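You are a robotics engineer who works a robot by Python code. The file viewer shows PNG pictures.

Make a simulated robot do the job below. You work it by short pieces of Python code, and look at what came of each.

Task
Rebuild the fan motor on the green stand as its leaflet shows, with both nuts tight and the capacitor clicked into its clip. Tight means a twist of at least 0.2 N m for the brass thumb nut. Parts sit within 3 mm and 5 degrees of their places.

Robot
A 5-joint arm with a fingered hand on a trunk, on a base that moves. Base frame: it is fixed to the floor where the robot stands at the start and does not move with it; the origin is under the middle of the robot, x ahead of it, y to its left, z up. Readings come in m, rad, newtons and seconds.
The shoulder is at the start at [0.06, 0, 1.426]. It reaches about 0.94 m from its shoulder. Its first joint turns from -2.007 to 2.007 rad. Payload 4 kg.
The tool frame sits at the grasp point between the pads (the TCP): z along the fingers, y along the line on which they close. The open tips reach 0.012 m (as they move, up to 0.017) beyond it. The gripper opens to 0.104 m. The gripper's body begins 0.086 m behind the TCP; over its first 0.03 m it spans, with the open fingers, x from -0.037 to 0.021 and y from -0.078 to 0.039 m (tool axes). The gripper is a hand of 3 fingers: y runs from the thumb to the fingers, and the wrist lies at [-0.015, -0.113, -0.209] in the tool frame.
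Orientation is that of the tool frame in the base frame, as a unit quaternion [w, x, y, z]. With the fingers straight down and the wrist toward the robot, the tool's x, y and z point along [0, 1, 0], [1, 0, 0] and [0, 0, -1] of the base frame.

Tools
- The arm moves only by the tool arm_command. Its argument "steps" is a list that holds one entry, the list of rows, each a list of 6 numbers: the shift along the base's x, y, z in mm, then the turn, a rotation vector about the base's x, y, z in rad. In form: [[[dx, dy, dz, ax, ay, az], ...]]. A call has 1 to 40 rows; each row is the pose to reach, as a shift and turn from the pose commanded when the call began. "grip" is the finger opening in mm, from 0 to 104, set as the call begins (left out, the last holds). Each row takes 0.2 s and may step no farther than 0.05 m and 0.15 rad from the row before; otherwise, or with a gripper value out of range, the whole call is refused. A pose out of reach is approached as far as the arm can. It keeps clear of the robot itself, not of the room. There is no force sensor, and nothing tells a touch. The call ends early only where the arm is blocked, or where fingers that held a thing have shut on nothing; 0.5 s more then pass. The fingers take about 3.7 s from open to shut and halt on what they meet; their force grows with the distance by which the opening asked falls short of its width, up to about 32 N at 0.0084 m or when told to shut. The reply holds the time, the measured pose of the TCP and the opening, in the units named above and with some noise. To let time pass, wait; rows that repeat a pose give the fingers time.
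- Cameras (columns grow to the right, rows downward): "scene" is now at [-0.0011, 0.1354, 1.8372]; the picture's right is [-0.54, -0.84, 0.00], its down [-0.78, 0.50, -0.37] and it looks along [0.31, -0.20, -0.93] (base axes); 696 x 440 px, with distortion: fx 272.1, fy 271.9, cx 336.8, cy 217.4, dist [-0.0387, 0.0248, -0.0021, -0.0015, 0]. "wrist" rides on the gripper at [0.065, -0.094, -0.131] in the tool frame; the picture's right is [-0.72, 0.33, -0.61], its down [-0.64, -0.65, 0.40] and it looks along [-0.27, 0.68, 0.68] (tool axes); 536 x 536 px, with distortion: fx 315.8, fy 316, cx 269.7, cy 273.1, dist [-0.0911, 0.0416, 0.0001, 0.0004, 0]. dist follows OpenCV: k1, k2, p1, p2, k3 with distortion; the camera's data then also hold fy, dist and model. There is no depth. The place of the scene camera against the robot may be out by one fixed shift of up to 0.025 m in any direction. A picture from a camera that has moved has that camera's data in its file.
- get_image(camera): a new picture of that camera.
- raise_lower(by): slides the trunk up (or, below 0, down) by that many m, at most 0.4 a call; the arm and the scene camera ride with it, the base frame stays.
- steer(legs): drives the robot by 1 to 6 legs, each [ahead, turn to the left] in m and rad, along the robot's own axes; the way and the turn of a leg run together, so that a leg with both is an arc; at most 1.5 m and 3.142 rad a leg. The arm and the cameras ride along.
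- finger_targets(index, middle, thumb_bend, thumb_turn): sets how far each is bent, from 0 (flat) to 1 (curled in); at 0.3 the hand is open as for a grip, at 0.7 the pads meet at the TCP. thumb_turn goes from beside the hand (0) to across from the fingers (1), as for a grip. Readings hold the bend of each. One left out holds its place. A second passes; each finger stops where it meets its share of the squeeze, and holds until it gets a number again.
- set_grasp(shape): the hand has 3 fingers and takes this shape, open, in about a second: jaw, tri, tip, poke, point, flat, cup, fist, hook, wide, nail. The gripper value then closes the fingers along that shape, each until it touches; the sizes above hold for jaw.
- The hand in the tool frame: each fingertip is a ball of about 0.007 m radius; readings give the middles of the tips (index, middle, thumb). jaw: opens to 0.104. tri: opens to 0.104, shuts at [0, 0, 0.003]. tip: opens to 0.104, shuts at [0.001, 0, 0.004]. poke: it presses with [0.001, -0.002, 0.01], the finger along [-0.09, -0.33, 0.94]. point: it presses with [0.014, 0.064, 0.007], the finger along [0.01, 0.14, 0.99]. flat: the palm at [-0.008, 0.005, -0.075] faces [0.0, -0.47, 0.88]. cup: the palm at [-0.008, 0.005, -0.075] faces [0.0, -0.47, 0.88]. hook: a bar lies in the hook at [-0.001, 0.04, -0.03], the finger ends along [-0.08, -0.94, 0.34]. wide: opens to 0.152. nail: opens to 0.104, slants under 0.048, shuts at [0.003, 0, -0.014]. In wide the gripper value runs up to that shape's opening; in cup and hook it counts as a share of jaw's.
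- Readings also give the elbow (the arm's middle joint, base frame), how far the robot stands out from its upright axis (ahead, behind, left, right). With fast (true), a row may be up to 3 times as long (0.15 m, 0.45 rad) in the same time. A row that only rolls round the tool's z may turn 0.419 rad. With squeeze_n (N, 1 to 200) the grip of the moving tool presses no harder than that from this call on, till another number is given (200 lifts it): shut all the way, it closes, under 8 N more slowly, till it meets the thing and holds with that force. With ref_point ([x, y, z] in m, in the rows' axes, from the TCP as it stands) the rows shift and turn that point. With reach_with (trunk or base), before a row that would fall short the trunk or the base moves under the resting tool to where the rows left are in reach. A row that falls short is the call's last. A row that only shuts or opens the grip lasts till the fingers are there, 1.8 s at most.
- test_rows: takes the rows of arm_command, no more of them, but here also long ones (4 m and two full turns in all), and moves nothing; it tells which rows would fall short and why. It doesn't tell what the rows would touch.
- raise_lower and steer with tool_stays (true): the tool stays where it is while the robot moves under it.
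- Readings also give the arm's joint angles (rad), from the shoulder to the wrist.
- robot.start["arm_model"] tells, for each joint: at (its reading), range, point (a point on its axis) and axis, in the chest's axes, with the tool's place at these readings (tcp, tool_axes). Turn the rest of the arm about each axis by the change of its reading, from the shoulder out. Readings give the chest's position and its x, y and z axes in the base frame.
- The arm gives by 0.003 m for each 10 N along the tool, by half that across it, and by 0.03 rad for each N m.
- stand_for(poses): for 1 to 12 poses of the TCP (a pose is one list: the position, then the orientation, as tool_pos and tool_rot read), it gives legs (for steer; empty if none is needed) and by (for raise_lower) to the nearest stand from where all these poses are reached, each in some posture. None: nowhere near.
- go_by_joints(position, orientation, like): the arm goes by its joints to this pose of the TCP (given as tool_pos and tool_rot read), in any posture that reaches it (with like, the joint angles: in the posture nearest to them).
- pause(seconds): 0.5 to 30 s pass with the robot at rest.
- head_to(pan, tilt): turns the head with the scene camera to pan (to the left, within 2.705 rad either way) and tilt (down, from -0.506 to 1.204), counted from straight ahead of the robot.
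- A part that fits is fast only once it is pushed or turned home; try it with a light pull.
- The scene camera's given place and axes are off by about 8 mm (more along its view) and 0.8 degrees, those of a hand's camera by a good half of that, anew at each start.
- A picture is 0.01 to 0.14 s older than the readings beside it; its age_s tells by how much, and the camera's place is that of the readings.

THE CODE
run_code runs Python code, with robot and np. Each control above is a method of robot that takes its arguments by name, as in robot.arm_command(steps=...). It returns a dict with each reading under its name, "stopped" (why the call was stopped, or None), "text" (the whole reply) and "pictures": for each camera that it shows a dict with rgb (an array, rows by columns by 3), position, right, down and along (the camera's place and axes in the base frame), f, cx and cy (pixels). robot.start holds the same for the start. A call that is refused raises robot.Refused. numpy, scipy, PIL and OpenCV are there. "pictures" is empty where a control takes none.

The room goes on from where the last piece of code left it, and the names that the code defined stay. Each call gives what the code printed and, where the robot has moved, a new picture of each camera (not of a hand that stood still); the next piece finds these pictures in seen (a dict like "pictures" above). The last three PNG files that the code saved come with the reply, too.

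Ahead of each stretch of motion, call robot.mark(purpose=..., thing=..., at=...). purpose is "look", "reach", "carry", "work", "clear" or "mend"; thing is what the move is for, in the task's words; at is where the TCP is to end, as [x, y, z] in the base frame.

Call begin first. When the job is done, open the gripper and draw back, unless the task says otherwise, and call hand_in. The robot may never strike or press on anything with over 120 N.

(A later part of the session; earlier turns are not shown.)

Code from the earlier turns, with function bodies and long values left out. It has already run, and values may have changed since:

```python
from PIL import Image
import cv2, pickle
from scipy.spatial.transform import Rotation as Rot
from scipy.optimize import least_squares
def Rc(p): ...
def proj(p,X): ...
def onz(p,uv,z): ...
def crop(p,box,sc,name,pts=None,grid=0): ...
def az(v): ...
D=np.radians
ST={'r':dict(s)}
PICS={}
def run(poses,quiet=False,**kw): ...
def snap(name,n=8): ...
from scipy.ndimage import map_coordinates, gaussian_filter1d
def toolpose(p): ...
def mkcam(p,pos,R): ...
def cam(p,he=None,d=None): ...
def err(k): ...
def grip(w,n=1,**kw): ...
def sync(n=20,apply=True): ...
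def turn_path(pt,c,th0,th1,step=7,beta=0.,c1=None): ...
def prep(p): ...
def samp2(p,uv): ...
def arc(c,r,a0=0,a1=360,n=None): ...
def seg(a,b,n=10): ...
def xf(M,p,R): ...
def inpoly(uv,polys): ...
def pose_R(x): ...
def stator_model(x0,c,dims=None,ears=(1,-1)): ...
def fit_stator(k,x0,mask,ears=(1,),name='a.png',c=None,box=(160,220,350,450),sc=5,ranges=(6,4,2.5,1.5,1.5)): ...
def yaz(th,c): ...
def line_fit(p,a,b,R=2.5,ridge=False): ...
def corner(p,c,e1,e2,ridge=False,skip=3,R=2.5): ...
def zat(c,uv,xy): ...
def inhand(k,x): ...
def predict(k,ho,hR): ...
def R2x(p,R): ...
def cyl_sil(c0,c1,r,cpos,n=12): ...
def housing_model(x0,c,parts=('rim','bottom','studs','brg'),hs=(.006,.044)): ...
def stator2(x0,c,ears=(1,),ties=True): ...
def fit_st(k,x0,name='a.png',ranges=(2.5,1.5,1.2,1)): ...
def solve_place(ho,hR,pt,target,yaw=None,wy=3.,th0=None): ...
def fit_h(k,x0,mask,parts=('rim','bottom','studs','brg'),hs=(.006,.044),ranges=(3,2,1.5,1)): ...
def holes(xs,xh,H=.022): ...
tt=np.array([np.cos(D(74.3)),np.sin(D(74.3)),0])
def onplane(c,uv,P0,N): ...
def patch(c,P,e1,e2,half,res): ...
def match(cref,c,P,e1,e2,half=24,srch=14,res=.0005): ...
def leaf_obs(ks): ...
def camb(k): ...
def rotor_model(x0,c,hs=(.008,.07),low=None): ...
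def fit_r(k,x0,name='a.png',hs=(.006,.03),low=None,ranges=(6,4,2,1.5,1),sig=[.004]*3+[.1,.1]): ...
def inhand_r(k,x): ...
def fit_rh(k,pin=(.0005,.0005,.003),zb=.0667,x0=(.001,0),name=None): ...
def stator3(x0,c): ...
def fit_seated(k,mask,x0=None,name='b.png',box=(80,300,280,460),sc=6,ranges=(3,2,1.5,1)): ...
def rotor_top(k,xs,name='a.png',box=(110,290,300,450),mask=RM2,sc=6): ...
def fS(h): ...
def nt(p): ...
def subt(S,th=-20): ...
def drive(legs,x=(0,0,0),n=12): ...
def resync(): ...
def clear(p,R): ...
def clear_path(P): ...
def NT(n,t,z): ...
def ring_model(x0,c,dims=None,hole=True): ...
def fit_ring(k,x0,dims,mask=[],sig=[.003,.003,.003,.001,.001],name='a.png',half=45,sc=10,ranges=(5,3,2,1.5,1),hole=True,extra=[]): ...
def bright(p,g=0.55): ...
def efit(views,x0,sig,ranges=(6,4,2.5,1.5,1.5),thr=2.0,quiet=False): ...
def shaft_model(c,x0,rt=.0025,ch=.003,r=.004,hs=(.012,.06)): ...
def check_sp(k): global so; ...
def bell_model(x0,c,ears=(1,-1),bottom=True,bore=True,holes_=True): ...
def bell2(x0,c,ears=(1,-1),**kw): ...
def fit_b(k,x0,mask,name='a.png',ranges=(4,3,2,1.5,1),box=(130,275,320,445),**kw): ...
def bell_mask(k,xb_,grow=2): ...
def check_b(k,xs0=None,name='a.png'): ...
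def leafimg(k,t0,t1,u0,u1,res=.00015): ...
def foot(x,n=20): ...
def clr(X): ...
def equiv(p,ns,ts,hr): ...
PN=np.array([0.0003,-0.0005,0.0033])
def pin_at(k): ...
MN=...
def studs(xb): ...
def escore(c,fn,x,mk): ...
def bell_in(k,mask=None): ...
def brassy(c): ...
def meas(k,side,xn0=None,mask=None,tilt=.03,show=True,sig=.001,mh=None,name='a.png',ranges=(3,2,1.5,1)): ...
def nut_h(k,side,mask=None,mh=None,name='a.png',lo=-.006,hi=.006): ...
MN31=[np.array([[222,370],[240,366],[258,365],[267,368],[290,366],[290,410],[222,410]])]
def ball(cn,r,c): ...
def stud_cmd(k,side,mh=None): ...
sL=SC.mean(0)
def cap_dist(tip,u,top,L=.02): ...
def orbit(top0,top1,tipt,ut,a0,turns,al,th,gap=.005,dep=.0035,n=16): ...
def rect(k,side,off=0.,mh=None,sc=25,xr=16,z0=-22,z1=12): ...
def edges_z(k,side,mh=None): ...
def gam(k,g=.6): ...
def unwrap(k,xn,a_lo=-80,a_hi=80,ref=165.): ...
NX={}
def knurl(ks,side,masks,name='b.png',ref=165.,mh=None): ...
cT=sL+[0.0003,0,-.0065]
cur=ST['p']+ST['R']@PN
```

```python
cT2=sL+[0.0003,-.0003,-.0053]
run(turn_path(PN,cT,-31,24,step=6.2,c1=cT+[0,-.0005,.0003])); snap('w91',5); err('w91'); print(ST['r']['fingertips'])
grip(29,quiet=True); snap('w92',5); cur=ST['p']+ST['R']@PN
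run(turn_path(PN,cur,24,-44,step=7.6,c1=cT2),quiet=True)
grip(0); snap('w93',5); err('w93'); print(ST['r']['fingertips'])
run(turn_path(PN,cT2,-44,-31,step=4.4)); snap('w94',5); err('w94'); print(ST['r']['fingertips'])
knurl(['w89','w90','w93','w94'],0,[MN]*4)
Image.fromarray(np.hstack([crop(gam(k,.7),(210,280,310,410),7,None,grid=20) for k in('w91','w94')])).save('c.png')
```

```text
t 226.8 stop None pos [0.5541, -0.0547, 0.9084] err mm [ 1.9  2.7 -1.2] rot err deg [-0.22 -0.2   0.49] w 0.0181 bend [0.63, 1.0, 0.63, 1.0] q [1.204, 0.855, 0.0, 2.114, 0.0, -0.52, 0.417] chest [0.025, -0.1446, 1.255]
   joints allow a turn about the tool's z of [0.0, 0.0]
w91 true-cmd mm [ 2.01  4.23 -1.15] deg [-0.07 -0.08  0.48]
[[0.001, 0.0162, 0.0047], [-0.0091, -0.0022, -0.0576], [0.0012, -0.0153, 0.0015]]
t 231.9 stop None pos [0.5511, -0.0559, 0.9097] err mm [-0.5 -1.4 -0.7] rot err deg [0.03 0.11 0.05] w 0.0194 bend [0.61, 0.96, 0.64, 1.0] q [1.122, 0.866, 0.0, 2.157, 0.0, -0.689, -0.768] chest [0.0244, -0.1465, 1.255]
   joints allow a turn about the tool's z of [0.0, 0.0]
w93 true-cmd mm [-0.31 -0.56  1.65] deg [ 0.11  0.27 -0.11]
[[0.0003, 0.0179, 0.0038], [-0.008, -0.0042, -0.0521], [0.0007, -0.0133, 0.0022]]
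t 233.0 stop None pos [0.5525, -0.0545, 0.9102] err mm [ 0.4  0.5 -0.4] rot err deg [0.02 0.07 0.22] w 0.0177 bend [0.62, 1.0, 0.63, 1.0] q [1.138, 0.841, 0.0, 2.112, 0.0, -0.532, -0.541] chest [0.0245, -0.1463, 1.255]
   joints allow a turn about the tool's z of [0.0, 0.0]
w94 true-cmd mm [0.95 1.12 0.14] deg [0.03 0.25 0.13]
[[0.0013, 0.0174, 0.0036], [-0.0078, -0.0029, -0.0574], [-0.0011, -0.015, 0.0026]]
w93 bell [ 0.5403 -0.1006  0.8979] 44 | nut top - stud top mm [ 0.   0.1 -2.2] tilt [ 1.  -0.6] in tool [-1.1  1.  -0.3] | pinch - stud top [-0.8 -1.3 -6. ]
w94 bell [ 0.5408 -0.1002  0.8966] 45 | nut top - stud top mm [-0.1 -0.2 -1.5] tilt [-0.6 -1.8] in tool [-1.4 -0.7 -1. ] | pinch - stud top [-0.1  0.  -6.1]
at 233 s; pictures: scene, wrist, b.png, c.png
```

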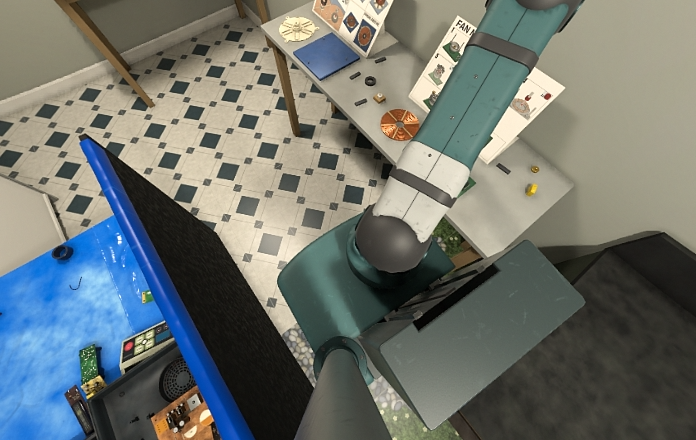

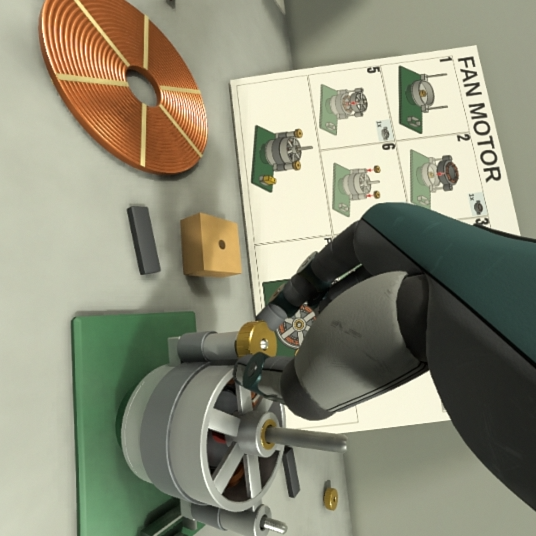

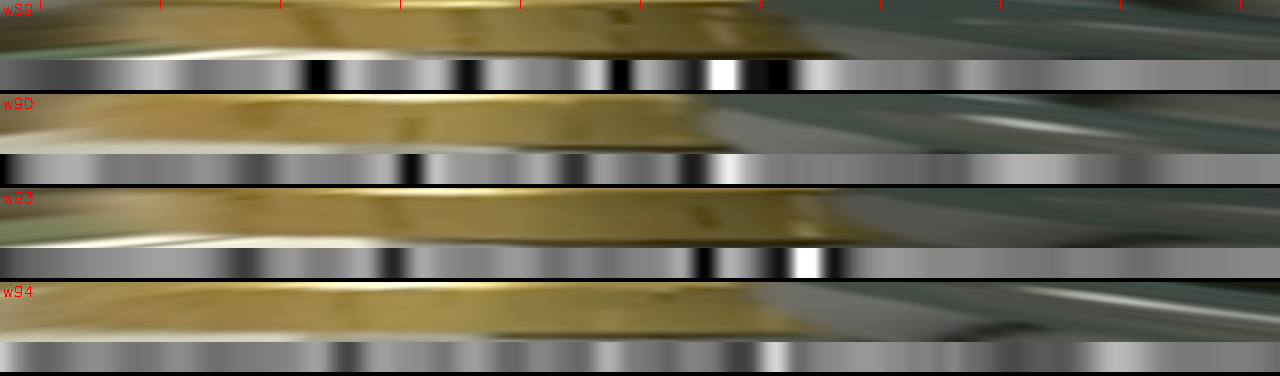

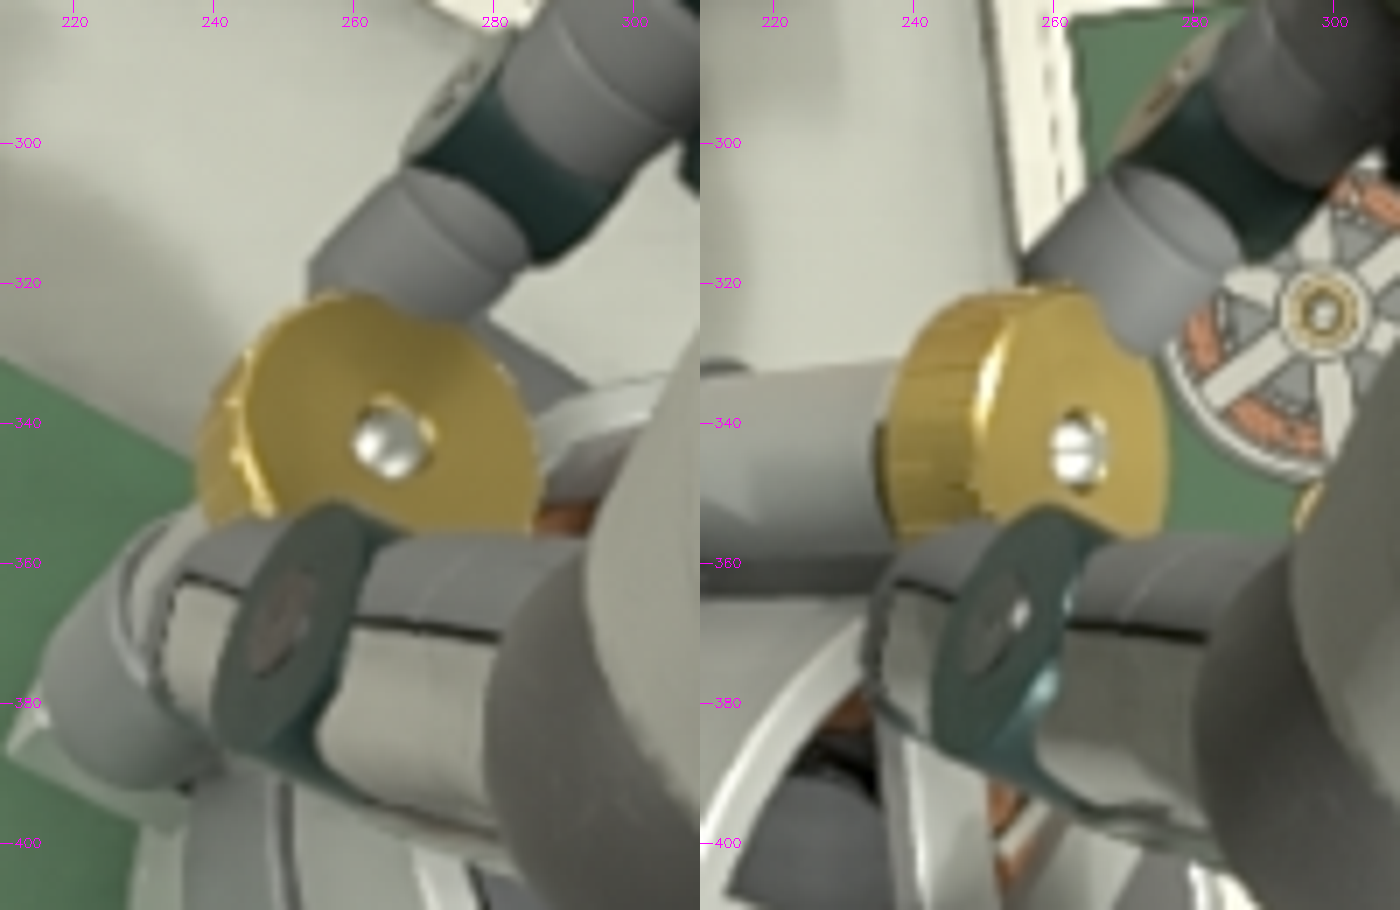

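```python
LN=np.cross(tt,NT(.83,0,1.067)-NT(.686,0,.802)); LN/=np.linalg.norm(LN); LP=NT(.686,0,.802)
def world_pts(c,uv):
    out=[]
    for u in uv:
        X=onplane(c,u,LP,LN); n_,t_=nt(X)
        if X[2]>.806 and X[2]<1.06 and -.015<t_<.405: out.append(X); continue
        X=onz(c,u,.806); n_,t_=nt(X)
        ok=.43<n_<.7 and t_>.135 and np.hypot(*(X[:2]-[.644,.006]))>.06
        out.append(X if ok else np.full(3,np.nan))
    return np.array(out)
def relpose(k0,k1):
    c0,c1_=cam(k0),cam(k1); g=lambda c:cv2.normalize(c['rgb'].mean(2),None,0,255,cv2.NORM_MINMAX).astype(np.uint8)
    g0,g1=g(c0),g(c1_); uv=cv2.goodFeaturesToTrack(g0,500,.02,5)[:,0]; uv=uv[~inpoly(uv,[np.array([[200,300],[260,270],[370,180],[536,170],[536,536],[200,536]])])]
    X=world_pts(c0,uv); ok=np.isfinite(X[:,0]); uv,X=uv[ok],X[ok]
    u1,s_,e_=cv2.calcOpticalFlowPyrLK(g0,g1,uv[:,None].astype(np.float32),proj(c1_,X)[:,None].astype(np.float32),winSize=(13,13),maxLevel=1,flags=cv2.OPTFLOW_USE_INITIAL_FLOW); u1=u1[:,0]; ok=s_[:,0]>0
    a0_,R0_=toolpose(PICS[k0]); a1_,R1_=toolpose(PICS[k1])
    def mk(x):
        M=Rot.from_rotvec(x[3:]).as_matrix(); return mkcam(PICS[k1],a1_+x[:3]+M@(c1_['position']-a1_),M@Rc(c1_))
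    o=least_squares(lambda x:(proj(mk(x),X[ok])-u1[ok]).ravel(),np.zeros(6),loss='cauchy',f_scale=.2,x_scale=.001)
    dp=a1_+o.x[:3]-a0_; dr=Rot.from_matrix(Rot.from_rotvec(o.x[3:]).as_matrix()@R1_@R0_.T).as_rotvec()
    print(k0,k1,'n',ok.sum(),'res',np.median(np.abs(o.fun)).round(3),'dp mm',(dp*1000).round(2),'dr deg',np.degrees(dr).round(3),'| by readings',((a1_-a0_)*1000).round(2),np.degrees(Rot.from_matrix(R1_@R0_.T).as_rotvec()).round(3))
for a,b in (('w87','w86'),('w92','w91'),('w88','w89'),('w64','w65'),('w72','w87'),('w72','w86')): relpose(a,b)
for k in ('w86','w87','w91','w92'): print(k,PICS[k]['r']['joint angles'],PICS[k]['r']['robot x, y, heading'],PICS[k]['r']['chest position'],PICS[k]['r']['chest axes'])
```

```text
w87 w86 n 347 res 0.036 dp mm [2.54 2.36 0.06] dr deg [-0.026 -0.172  0.19 ] | by readings [2.2  1.83 0.48] [-0.191 -0.139  0.15 ]
w92 w91 n 361 res 0.047 dp mm [ 1.49  4.14 -1.8 ] dr deg [-0.396  0.067  0.763] | by readings [ 1.43  4.87 -3.2 ] [-0.116  0.011  0.254]
w88 w89 n 168 res 0.086 dp mm [-0.57  0.48  0.09] dr deg [-0.005  0.058  0.061] | by readings [-1.38  0.32 -0.77] [ 0.009 -0.013  0.004]
w64 w65 n 65 res 0.094 dp mm [-0.15  0.05  0.07] dr deg [ 0.103 -0.184 -0.061] | by readings [0.7  0.94 0.31] [ 0.187 -0.32   0.019]
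w72 w87 n 338 res 0.036 dp mm [-1.29 -0.57 -2.91] dr deg [-0.058  0.259 -0.03 ] | by readings [-1.37 -0.6  -2.29] [-0.022  0.226 -0.102]
w72 w86 n 341 res 0.041 dp mm [ 1.24  1.81 -2.86] dr deg [-0.088  0.084  0.156] | by readings [ 0.83  1.23 -1.81] [-0.213  0.086  0.047]
w86 [1.208, 0.85, 0.0, 2.117, 0.0, -0.515, 0.417] [0.0226, -0.1428, 1.213] [0.0248, -0.1451, 1.2559] [[0.3477, 0.9376, -0.0009], [-0.9376, 0.3477, 0.0003], [0.0006, 0.0007, 1.0]]
w87 [1.21, 0.848, 0.0, 2.121, 0.0, -0.515, 0.415] [0.0225, -0.1429, 1.211] [0.0243, -0.146, 1.2554] [[0.3478, 0.9376, 0.0], [-0.9376, 0.3478, 0.0001], [0.0001, 0.0, 1.0]]
w91 [1.204, 0.855, 0.0, 2.114, 0.0, -0.52, 0.417] [0.0226, -0.1428, 1.213] [0.025, -0.1446, 1.255] [[0.3475, 0.9377, -0.0013], [-0.9377, 0.3475, 0.0005], [0.0009, 0.001, 1.0]]
w92 [1.21, 0.85, 0.0, 2.119, 0.0, -0.518, 0.415] [0.0225, -0.1428, 1.211] [0.0244, -0.1463, 1.255] [[0.3478, 0.9376, -0.0001], [-0.9376, 0.3478, 0.0001], [0.0001, 0.0, 1.0]]
at 233 s; pictures: none, as the robot has not moved
```

```python
PV=PN+[0,0,-.003]; cv_=ST['p']+ST['R']@PV
for k,(t0,t1) in (('w95',(-31,-18)),('w96',(-18,-5))):
    run(turn_path(PV,cv_,t0,t1,step=4.4)); snap(k,5); print(ST['r']['fingertips'])
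knurl(['w93','w94','w95','w96'],0,[MN]*4,ref=150.)
Image.fromarray(np.hstack([crop(gam(k,.7),(210,280,310,410),7,None,grid=20) for k in('w95','w96')])).save('c.png')
```

```text
t 234.5 stop None pos [0.5526, -0.0543, 0.9102] err mm [ 0.5  0.8 -0.4] rot err deg [-0.19 -0.    0.36] w 0.0175 bend [0.63, 1.0, 0.63, 1.0] q [1.154, 0.833, 0.0, 2.084, 0.0, -0.445, -0.318] chest [0.0246, -0.1464, 1.255]
   joints allow a turn about the tool's z of [0.0, 0.0]
[[0.0018, 0.0168, 0.0038], [-0.0074, -0.0016, -0.0588], [-0.0026, -0.0155, 0.0015]]
t 235.4 stop None pos [0.5525, -0.0544, 0.9107] err mm [0.4 0.9 0.1] rot err deg [-0.07  0.01  0.38] w 0.0174 bend [0.62, 1.0, 0.63, 1.0] q [1.171, 0.831, 0.0, 2.073, 0.0, -0.412, -0.091] chest [0.0248, -0.1464, 1.2551]
   joints allow a turn about the tool's z of [0.0, 0.0]
[[0.0002, 0.0166, 0.003], [-0.0074, -0.0016, -0.0588], [-0.0004, -0.0149, 0.0025]]
w95 bell [ 0.5412 -0.1008  0.8977] 46 | nut top - stud top mm [ 0.  -0.1 -1.9] tilt [-0.3 -0. ] in tool [-1.8 -0.7 -0.8] | pinch - stud top [-0.2  1.1 -6.3]
w96 bell [ 0.5391 -0.0992  0.8957] 45 | nut top - stud top mm [ 0.2 -0.1 -1.3] tilt [0.2 1.2] in tool [-0.9 -0.7 -1. ] | pinch - stud top [ 0.2  0.9 -5.7]
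at 235 s; pictures: scene, wrist, b.png, c.png
```

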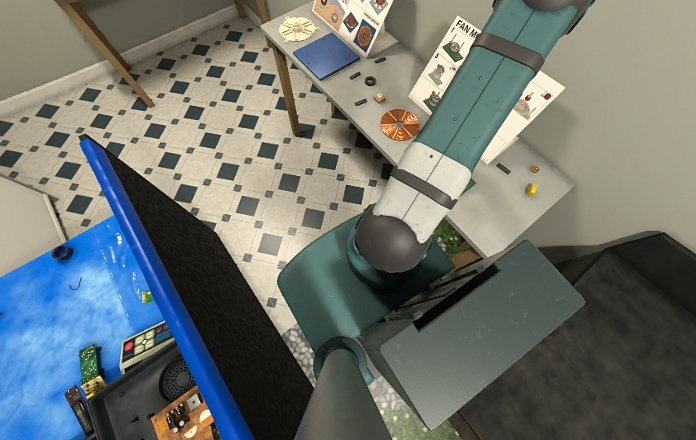

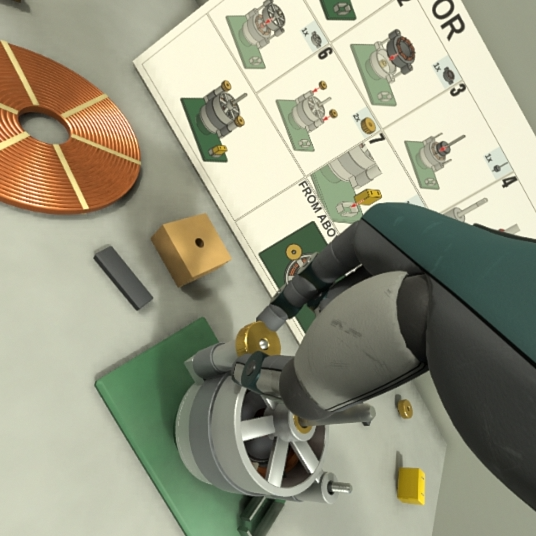

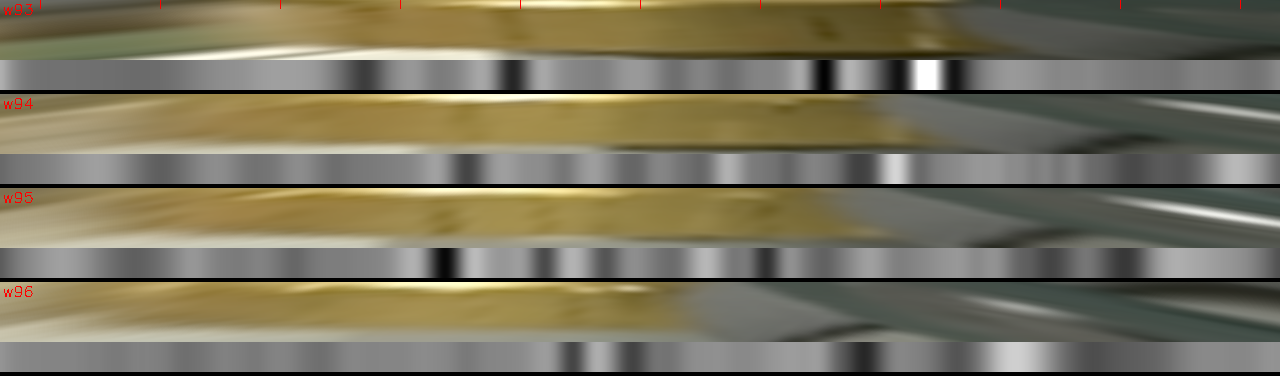

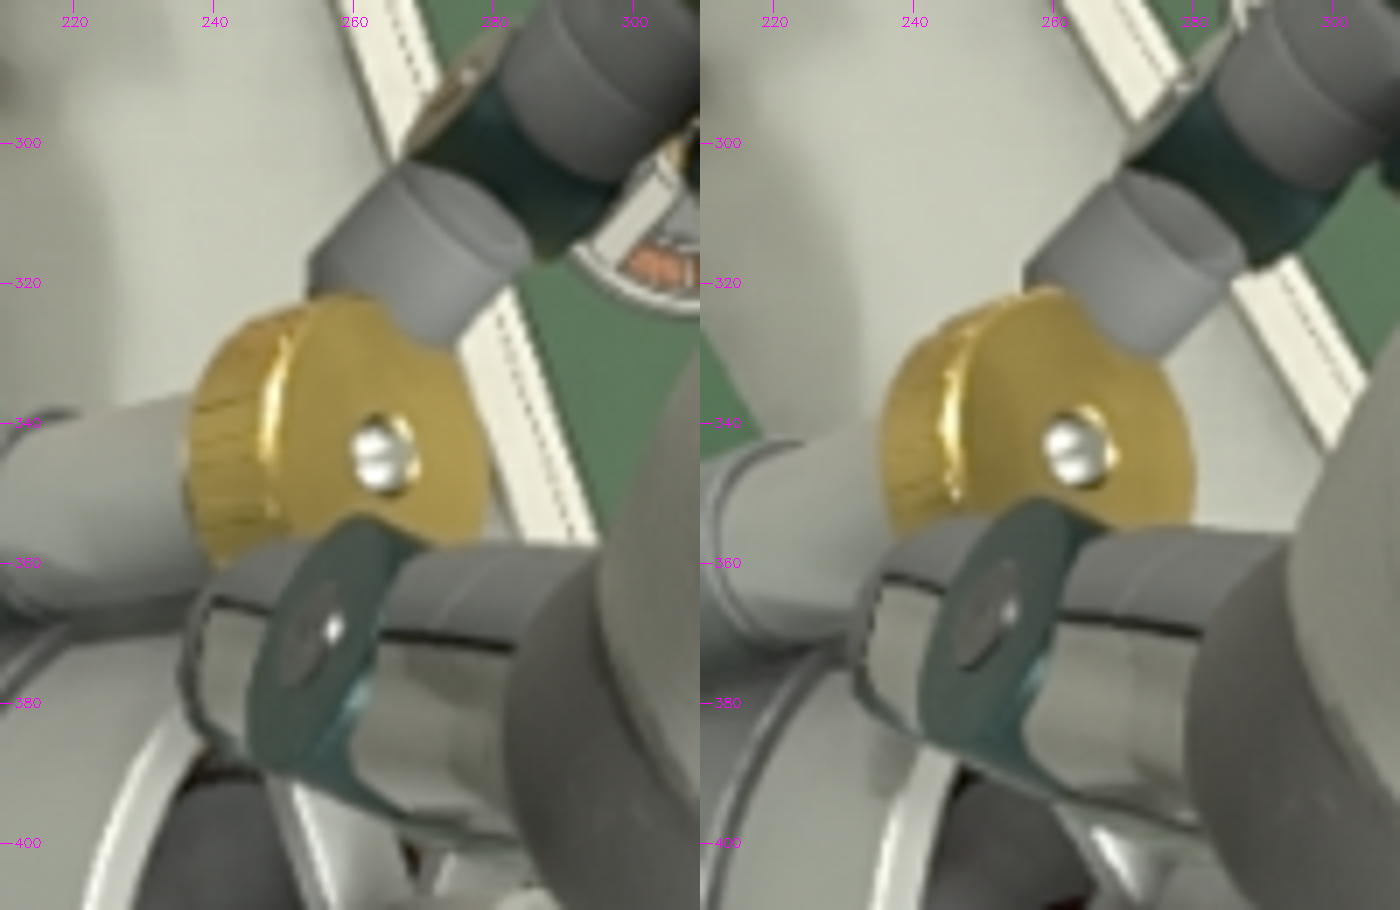

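```python
run(turn_path(PV,cv_,-5,24,step=6)); snap('w97',5); print(ST['r']['fingertips'])
grip(29,quiet=True); snap('w98',5); cur=ST['p']+ST['R']@PN
run(turn_path(PN,cur,24,-44,step=7.6,c1=cT2),quiet=True); snap('w99',8); print(ST['r']['fingertips'])
relpose('w98','w97')
knurl(['w83','w88','w99'],0,[MN31]*3)
for k in('w88','w99'): edges_z(k,0)
Image.fromarray(np.hstack([(255*(rect(k,0,sc=14,z1=10,z0=-26)/255.)**.6).astype(np.uint8) for k in('w83','w88','w99')])).save('c.png')
```

```text
t 236.9 stop None pos [0.5517, -0.054, 0.9101] err mm [-0.2  1.6 -0.4] rot err deg [-0.21 -0.08  0.62] w 0.0174 bend [0.61, 1.0, 0.64, 1.0] q [1.203, 0.848, 0.0, 2.121, 0.0, -0.515, 0.41] chest [0.0245, -0.1463, 1.255]
   joints allow a turn about the tool's z of [0.0, 0.0]
[[0.0017, 0.0177, 0.0047], [-0.0074, -0.0016, -0.0588], [-0.0019, -0.014, 0.0012]]
[[0.0009, 0.0224, 0.0045], [-0.0084, -0.0045, -0.0489], [-0.0007, -0.0225, 0.0026]]
w98 w97 n 345 res 0.059 dp mm [ 0.95  1.89 -0.03] dr deg [-0.163  0.007  0.358] | by readings [ 0.    1.94 -1.81] [-0.22   0.017  0.35 ]
w99 bell [ 0.5407 -0.1008  0.8968] 44 | nut top - stud top mm [ 0.1  0.2 -2.2] tilt [ 0.1 -1.1] in tool [-1.9  0.7  0.5] | pinch - stud top [-1.2 -0.2 -5.7]
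w88 [(8.55, 137), (7.7, 144), (6.75, 42), (5.75, 88), (4.5, 100), (3.65, 62), (0.1, 47), (-1.5, 75), (-3.35, 77), (-8.2, 116), (-18.3, 58), (-20.55, 96)]
w99 [(10.6, 76), (9.9, 201), (9.15, 71), (8.35, 128), (7.05, 78), (5.6, 81), (4.8, 104), (4.15, 43), (-0.05, 43), (-0.8, 47), (-1.7, 78), (-3.0, 91), (-3.9, 84), (-8.7, 111), (-18.8, 74), (-20.7, 108)]
at 241 s; pictures: scene, wrist, b.png, c.png
```

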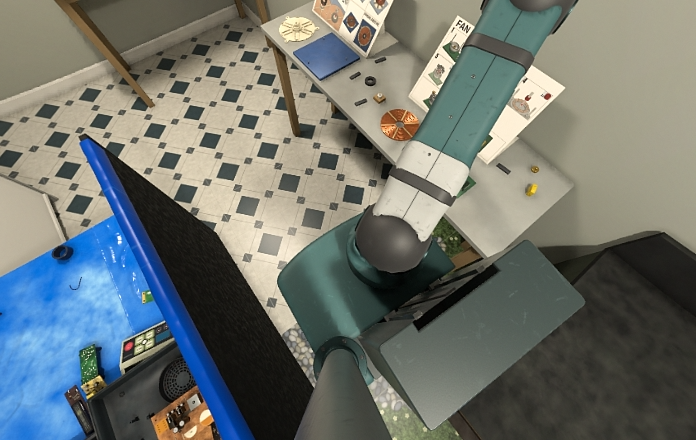

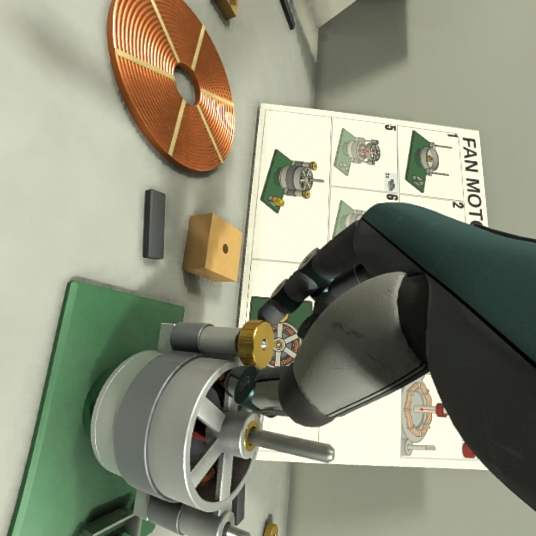

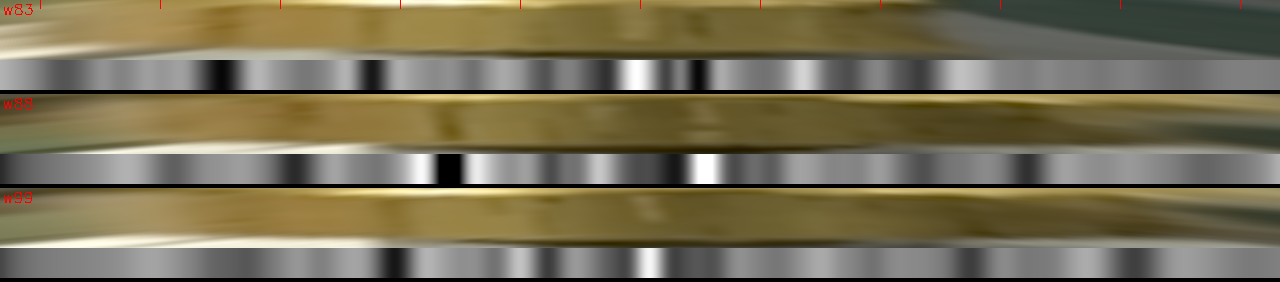

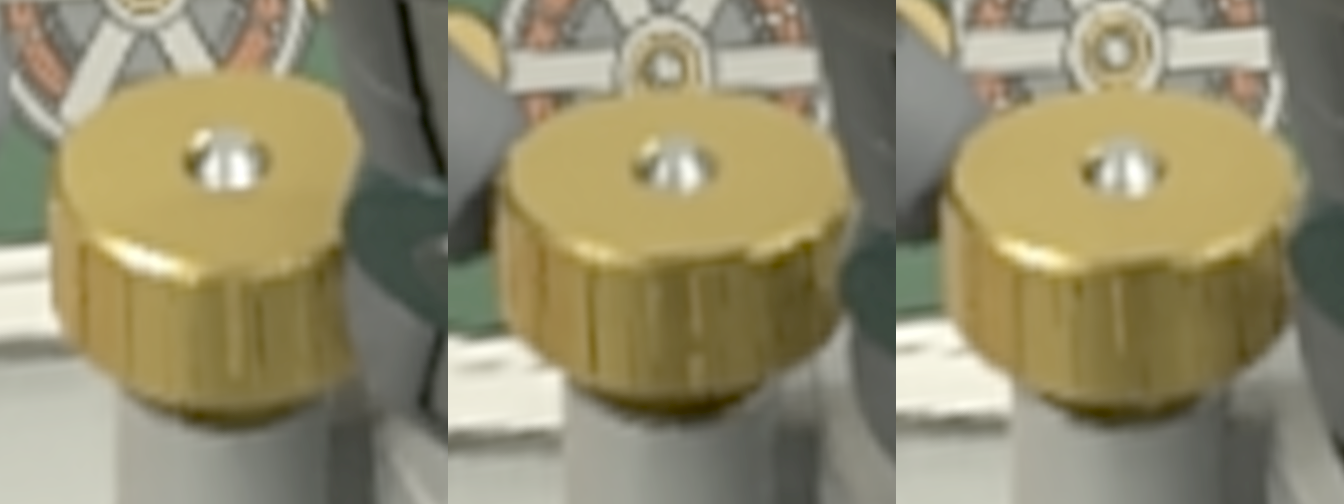

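```python
grip(0,quiet=True); cv_=ST['p']+ST['R']@PV; print(ST['r']['fingertips'])
run(turn_path(PV,cv_,-44,14,step=5.8)); snap('w100',5); print(ST['r']['fingertips'],D(14))
grip(29); snap('w101',5); cur=ST['p']+ST['R']@PN
run(turn_path(PN,cur,14,-44,step=7.4,c1=cT2),quiet=True); snap('w102',8)
relpose('w101','w100')
knurl(['w88','w99','w102'],0,[MN31]*3)
for k in('w99','w102'): edges_z(k,0)
Image.fromarray(np.hstack([(255*(rect(k,0,sc=14,z1=10,z0=-26)/255.)**.6).astype(np.uint8) for k in('w88','w99','w102')])).save('c.png')
Image.fromarray(np.hstack([crop(gam(k,.7),(210,280,310,410),7,None,grid=20) for k in('w100','w101')])).save('a.png')
```

```text
[[0.0009, 0.0173, 0.0041], [-0.0096, -0.0041, -0.0535], [0.0012, -0.015, 0.0031]]
t 244.9 stop None pos [0.5606, -0.0478, 0.9102] err mm [ 9.1  7.4 -0.1] rot err deg [-0.45 -0.59  1.04] w 0.012 bend [0.71, 1.0, 0.74, 0.98] q [1.185, 0.845, 0.0, 2.079, 0.0, -0.454, 0.237] chest [0.0264, -0.1422, 1.2552]
   joints allow a turn about the tool's z of [0.0, 0.0]
[[0.0024, 0.0068, 0.0011], [-0.009, -0.0027, -0.0579], [0.0108, 0.01, -0.0081]] 0.24434609527920614
t 247.0 stop None pos [0.5616, -0.056, 0.9191] err mm [10.1 -0.8  8.8] rot err deg [ 0.26 -0.98 -0.13] w 0.0262 bend [0.58, 0.93, 0.62, 1.0] q [1.197, 0.824, 0.0, 2.086, 0.0, -0.447, 0.246] chest [0.0261, -0.1442, 1.2543]
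   joints allow a turn about the tool's z of [0.0, 0.0]
w101 w100 n 333 res 0.113 dp mm [-0.07  2.27 -7.04] dr deg [-0.195  0.337  0.272] | by readings [-0.35  2.21 -6.7 ] [-0.202  0.444  0.369]
w102 bell [ 0.5412 -0.0996  0.8976] 44 | nut top - stud top mm [ 0.   0.3 -2.4] tilt [-0.3 -1.7] in tool [-2.2  1.   0.6] | pinch - stud top [-1.6 -0.  -6. ]
w99 [(10.6, 76), (9.9, 201), (9.15, 71), (8.35, 128), (7.05, 78), (5.6, 81), (4.8, 104), (4.15, 43), (-0.05, 43), (-0.8, 47), (-1.7, 78), (-3.0, 91), (-3.9, 84), (-8.7, 111), (-18.8, 74), (-20.7, 108)]
w102 [(10.65, 76), (10.0, 136), (9.3, 87), (8.3, 68), (7.1, 73), (5.75, 47), (4.75, 66), (3.05, 65), (-0.5, 43), (-1.85, 67), (-3.8, 93), (-9.15, 86), (-9.9, 49), (-19.25, 70), (-21.15, 115)]
at 249 s; pictures: scene, wrist, b.png, c.png, a.png
```

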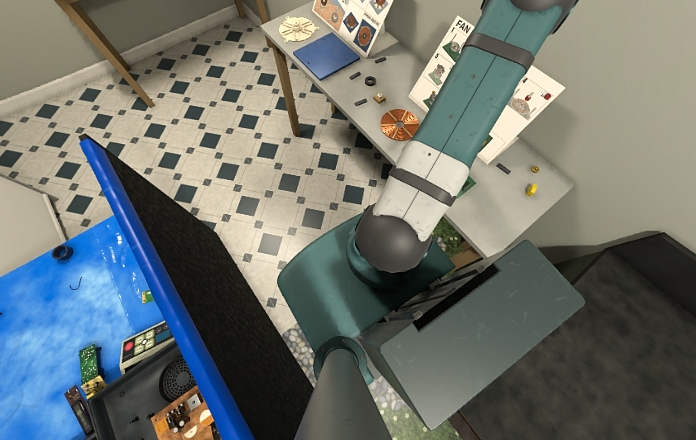

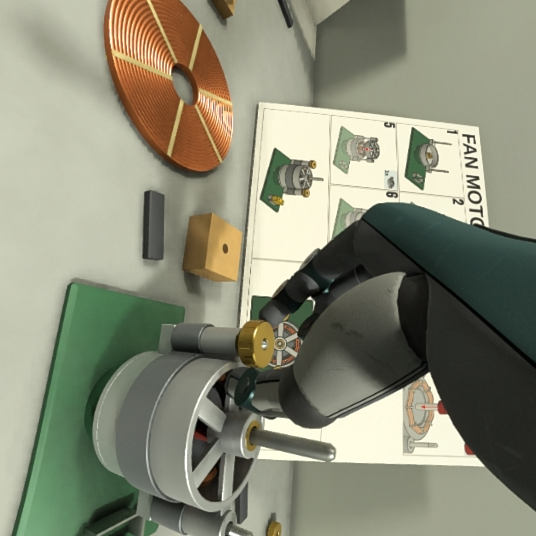

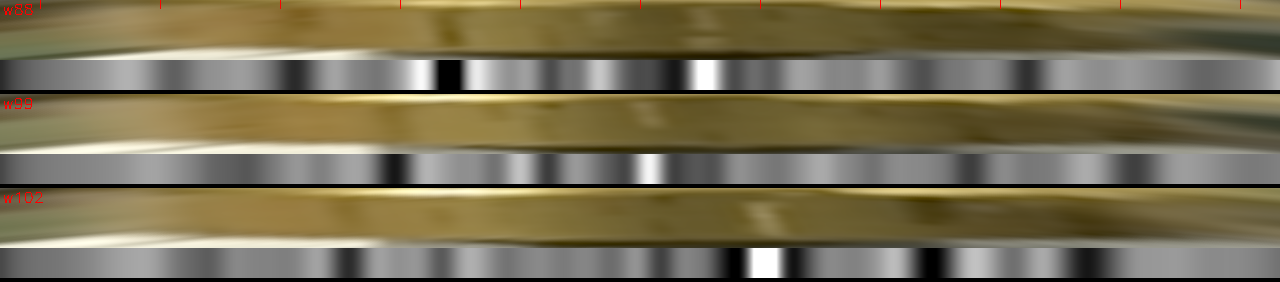

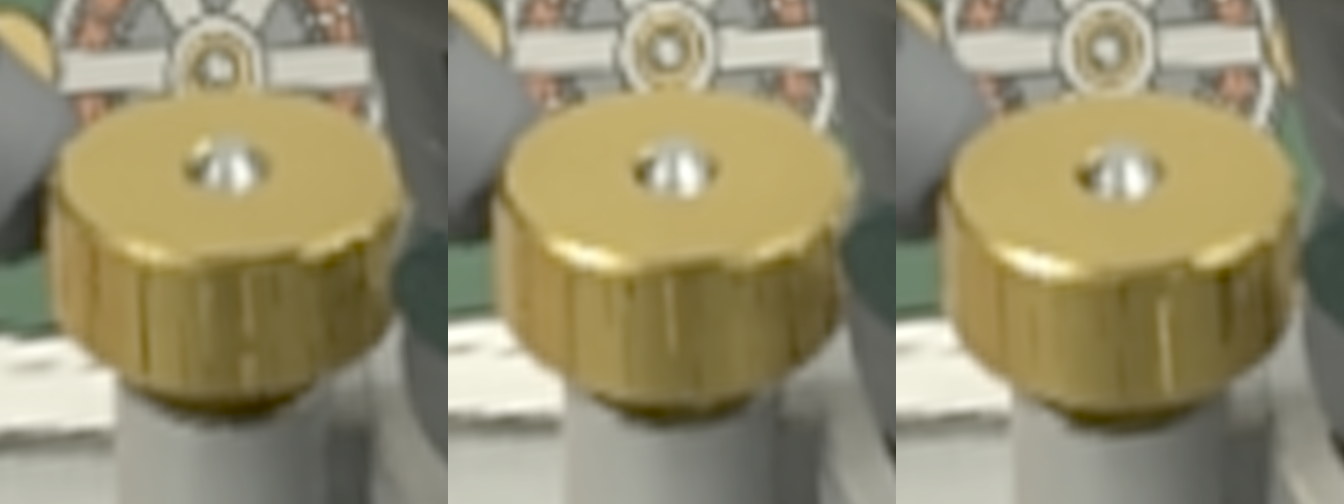

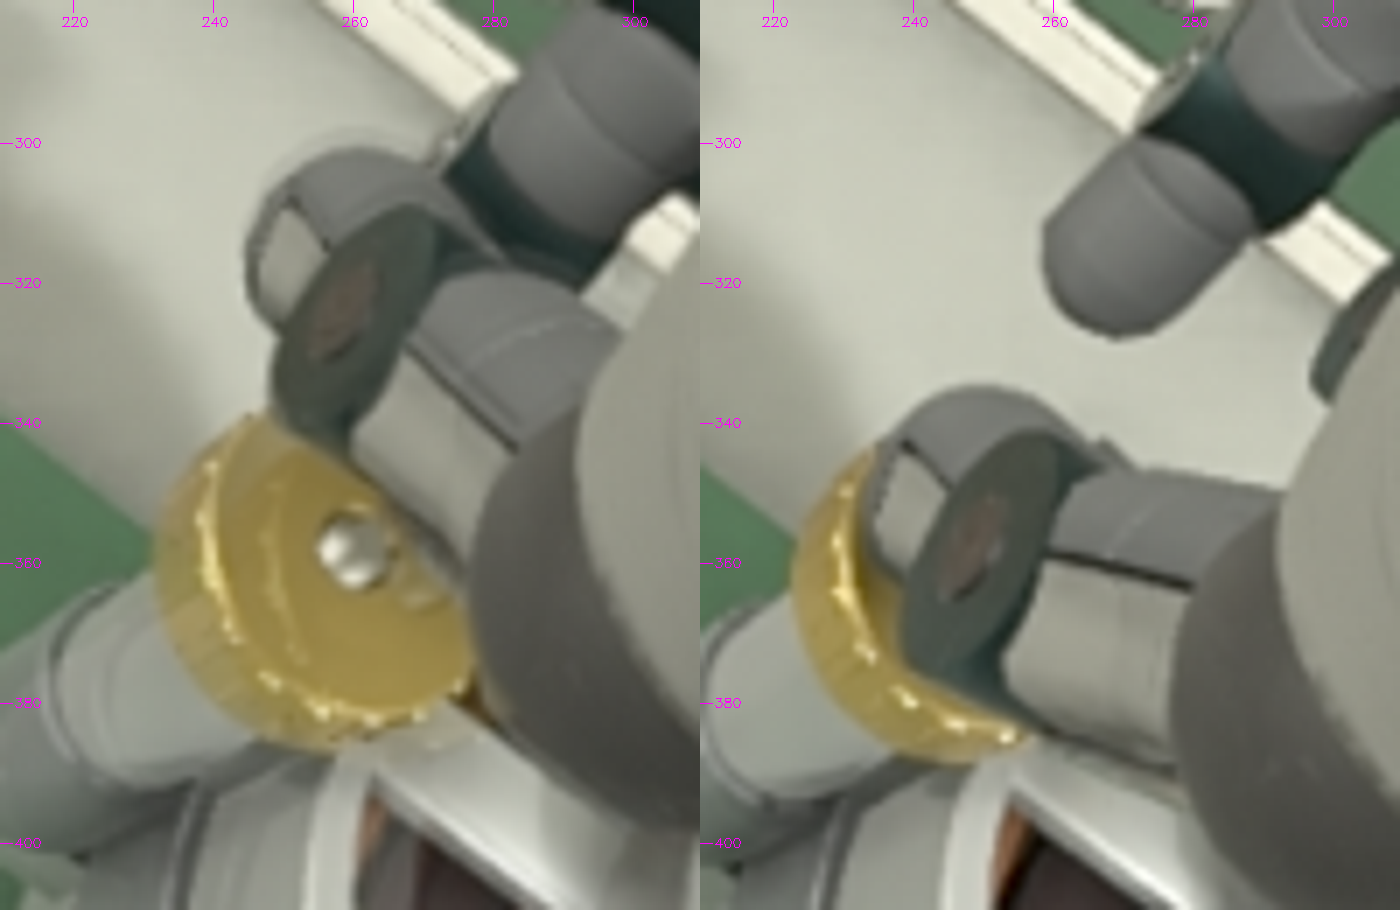

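```python
def shift(k0,k1,X,half):
    c0,c1_=cam(k0),cam(k1); u0=proj(c0,X+bell_c(k0))[0]; u1=proj(c1_,X+bell_c(k1))[0]
    gx,gy=np.meshgrid(np.arange(-half[0],half[0]+.1,.5),np.arange(-half[1],half[1]+.1,.5))
    sm=lambda c,u:cv2.remap(c['rgb'].astype(np.float32),(gx+u[0]).astype(np.float32),(gy+u[1]).astype(np.float32),cv2.INTER_CUBIC).reshape(-1,3)
    A=sm(c0,u0)
    def f(d):
        B=sm(c1_,u1+d); g=(A*B).sum()/(B*B).sum(); return (A-g*B).ravel()
    G=[(np.sum(f(np.array([i,j]))**2),i,j) for i in np.arange(-2.5,2.51,.0625) for j in np.arange(-1,1.01,.25)]; _,i,j=min(G); return i,j
BC={}
def bell_c(k):
    if k not in BC: BC[k]=bell_in(k)[0]
    return studs(BC[k])[SIDE]
SIDE=0
def dheight(k0,k1):
    c=cam(k0); v=bell_c(k0)-c['position']; v[2]=0; v/=np.linalg.norm(v); h=NX[k0][2]-bell_c(k0)[2]
    o={n:shift(k0,k1,np.array(X),hf) for n,X,hf in(('nut top edge',-.0126*v+[0,0,h],(4,12)),('nut bottom',-.0126*v+[0,0,h-.009],(1.5,10)),('ear foot',-.008*v+[0,0,-.039],(5,10)),('stud',[0,0,0.],(2,3)))}
    print(k0,k1,{n:round(float(x[0])*.6,2) for n,x in o.items()})
for a,b in(('w88','w99'),('w99','w102'),('w88','w102'),('w89','w93'),('w93','w99'),('w82','w83'),('w81','w82'),('w80','w81'),('w71','w73')): dheight(a,b)
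Image.fromarray(np.hstack([(255*(rect(k,0,sc=40,xr=5.5,z1=4,z0=-7)/255.)**.9).astype(np.uint8) for k in('w88','w99','w102')])).save('c.png')
```

```text
w88 w99 {'nut top edge': -0.19, 'nut bottom': -0.22, 'ear foot': -0.26, 'stud': -0.04}
w99 w102 {'nut top edge': -0.56, 'nut bottom': -0.45, 'ear foot': -0.3, 'stud': -0.22}
w88 w102 {'nut top edge': -0.71, 'nut bottom': -0.71, 'ear foot': -0.53, 'stud': -0.3}
w89 w93 {'nut top edge': 0.0, 'nut bottom': 0.19, 'ear foot': 0.19, 'stud': 0.38}
w93 w99 {'nut top edge': -0.07, 'nut bottom': -0.11, 'ear foot': -0.19, 'stud': -0.34}
w82 w83 {'nut top edge': -0.15, 'nut bottom': -0.04, 'ear foot': 0.11, 'stud': 0.04}
w81 w82 {'nut top edge': -0.82, 'nut bottom': -0.86, 'ear foot': -0.07, 'stud': -0.34}
w80 w81 {'nut top edge': -0.45, 'nut bottom': -0.41, 'ear foot': 0.0, 'stud': -0.38}
w71 w73 {'nut top edge': -0.04, 'nut bottom': 0.07, 'ear foot': -0.07, 'stud': 0.07}
at 249 s; pictures: c.png
```

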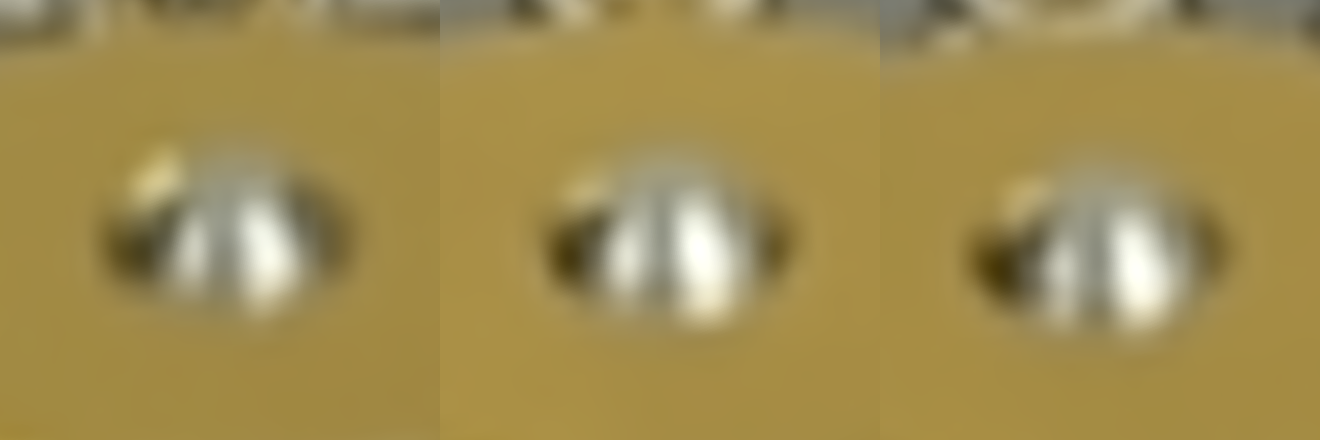

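```python
cT3=cT2+[.0012,-.0004,0]
run(turn_path(PN,ST['p']+ST['R']@PN,-44,-44.1,c1=cT3),quiet=True)
grip(0,squeeze_n=15); snap('w103',5); print(ST['r']['fingertips'])
run(turn_path(PN,cT3,-44,-8,step=5.2)); snap('w104',5); print(ST['r']['fingertips'],D(-8))
print(np.round((np.array(ST['r']['tool_pos'])-ST['p'])*1000,1))
Image.fromarray(np.hstack([crop(gam(k,.7),(210,280,310,410),7,None,grid=20) for k in('w103','w104')])).save('a.png')
knurl(['w102','w103','w104'],0,[MN31,MN,MN])
```

```text
t 250.9 stop None pos [0.5533, -0.0549, 0.9099] err mm [ 0.6  0.  -0.5] rot err deg [-0.09  0.16  0.26] w 0.0186 bend [0.62, 0.97, 0.63, 1.0] q [1.122, 0.866, 0.0, 2.152, 0.0, -0.681, -0.773] chest [0.0243, -0.1456, 1.2547]
   joints allow a turn about the tool's z of [0.0, 0.0]
[[-0.0003, 0.0165, 0.0041], [-0.0081, -0.0025, -0.0529], [-0.0009, -0.0154, 0.0029]]
t 253.1 stop None pos [0.5534, -0.0561, 0.9104] err mm [-0.3  0.2 -0.3] rot err deg [-0.3   0.12  0.41] w 0.0182 bend [0.62, 1.0, 0.63, 1.0] q [1.169, 0.833, 0.0, 2.068, 0.0, -0.408, -0.147] chest [0.0242, -0.1456, 1.2547]
   joints allow a turn about the tool's z of [0.0, 0.0]
[[-0.0003, 0.0165, 0.0041], [-0.0072, -0.0015, -0.0582], [-0.0017, -0.0166, 0.0035]] -0.13962634015954636
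[-0.3  0.2 -0.3]
w103 bell [ 0.5407 -0.1005  0.8961] 46 | nut top - stud top mm [-0.  -0.  -2.2] tilt [-0.6 -1.1] in tool [-0.7 -1.  -0.5] | pinch - stud top [ 1.  -0.5 -6. ]
w104 bell [ 0.5398 -0.1004  0.8965] 44 | nut top - stud top mm [ 0.1 -0.1 -2. ] tilt [0.2 0.5] in tool [ 0.3 -1.7 -0.4] | pinch - stud top [ 1.3 -0.2 -5.7]
at 253 s; pictures: scene, wrist, a.png, b.png
```

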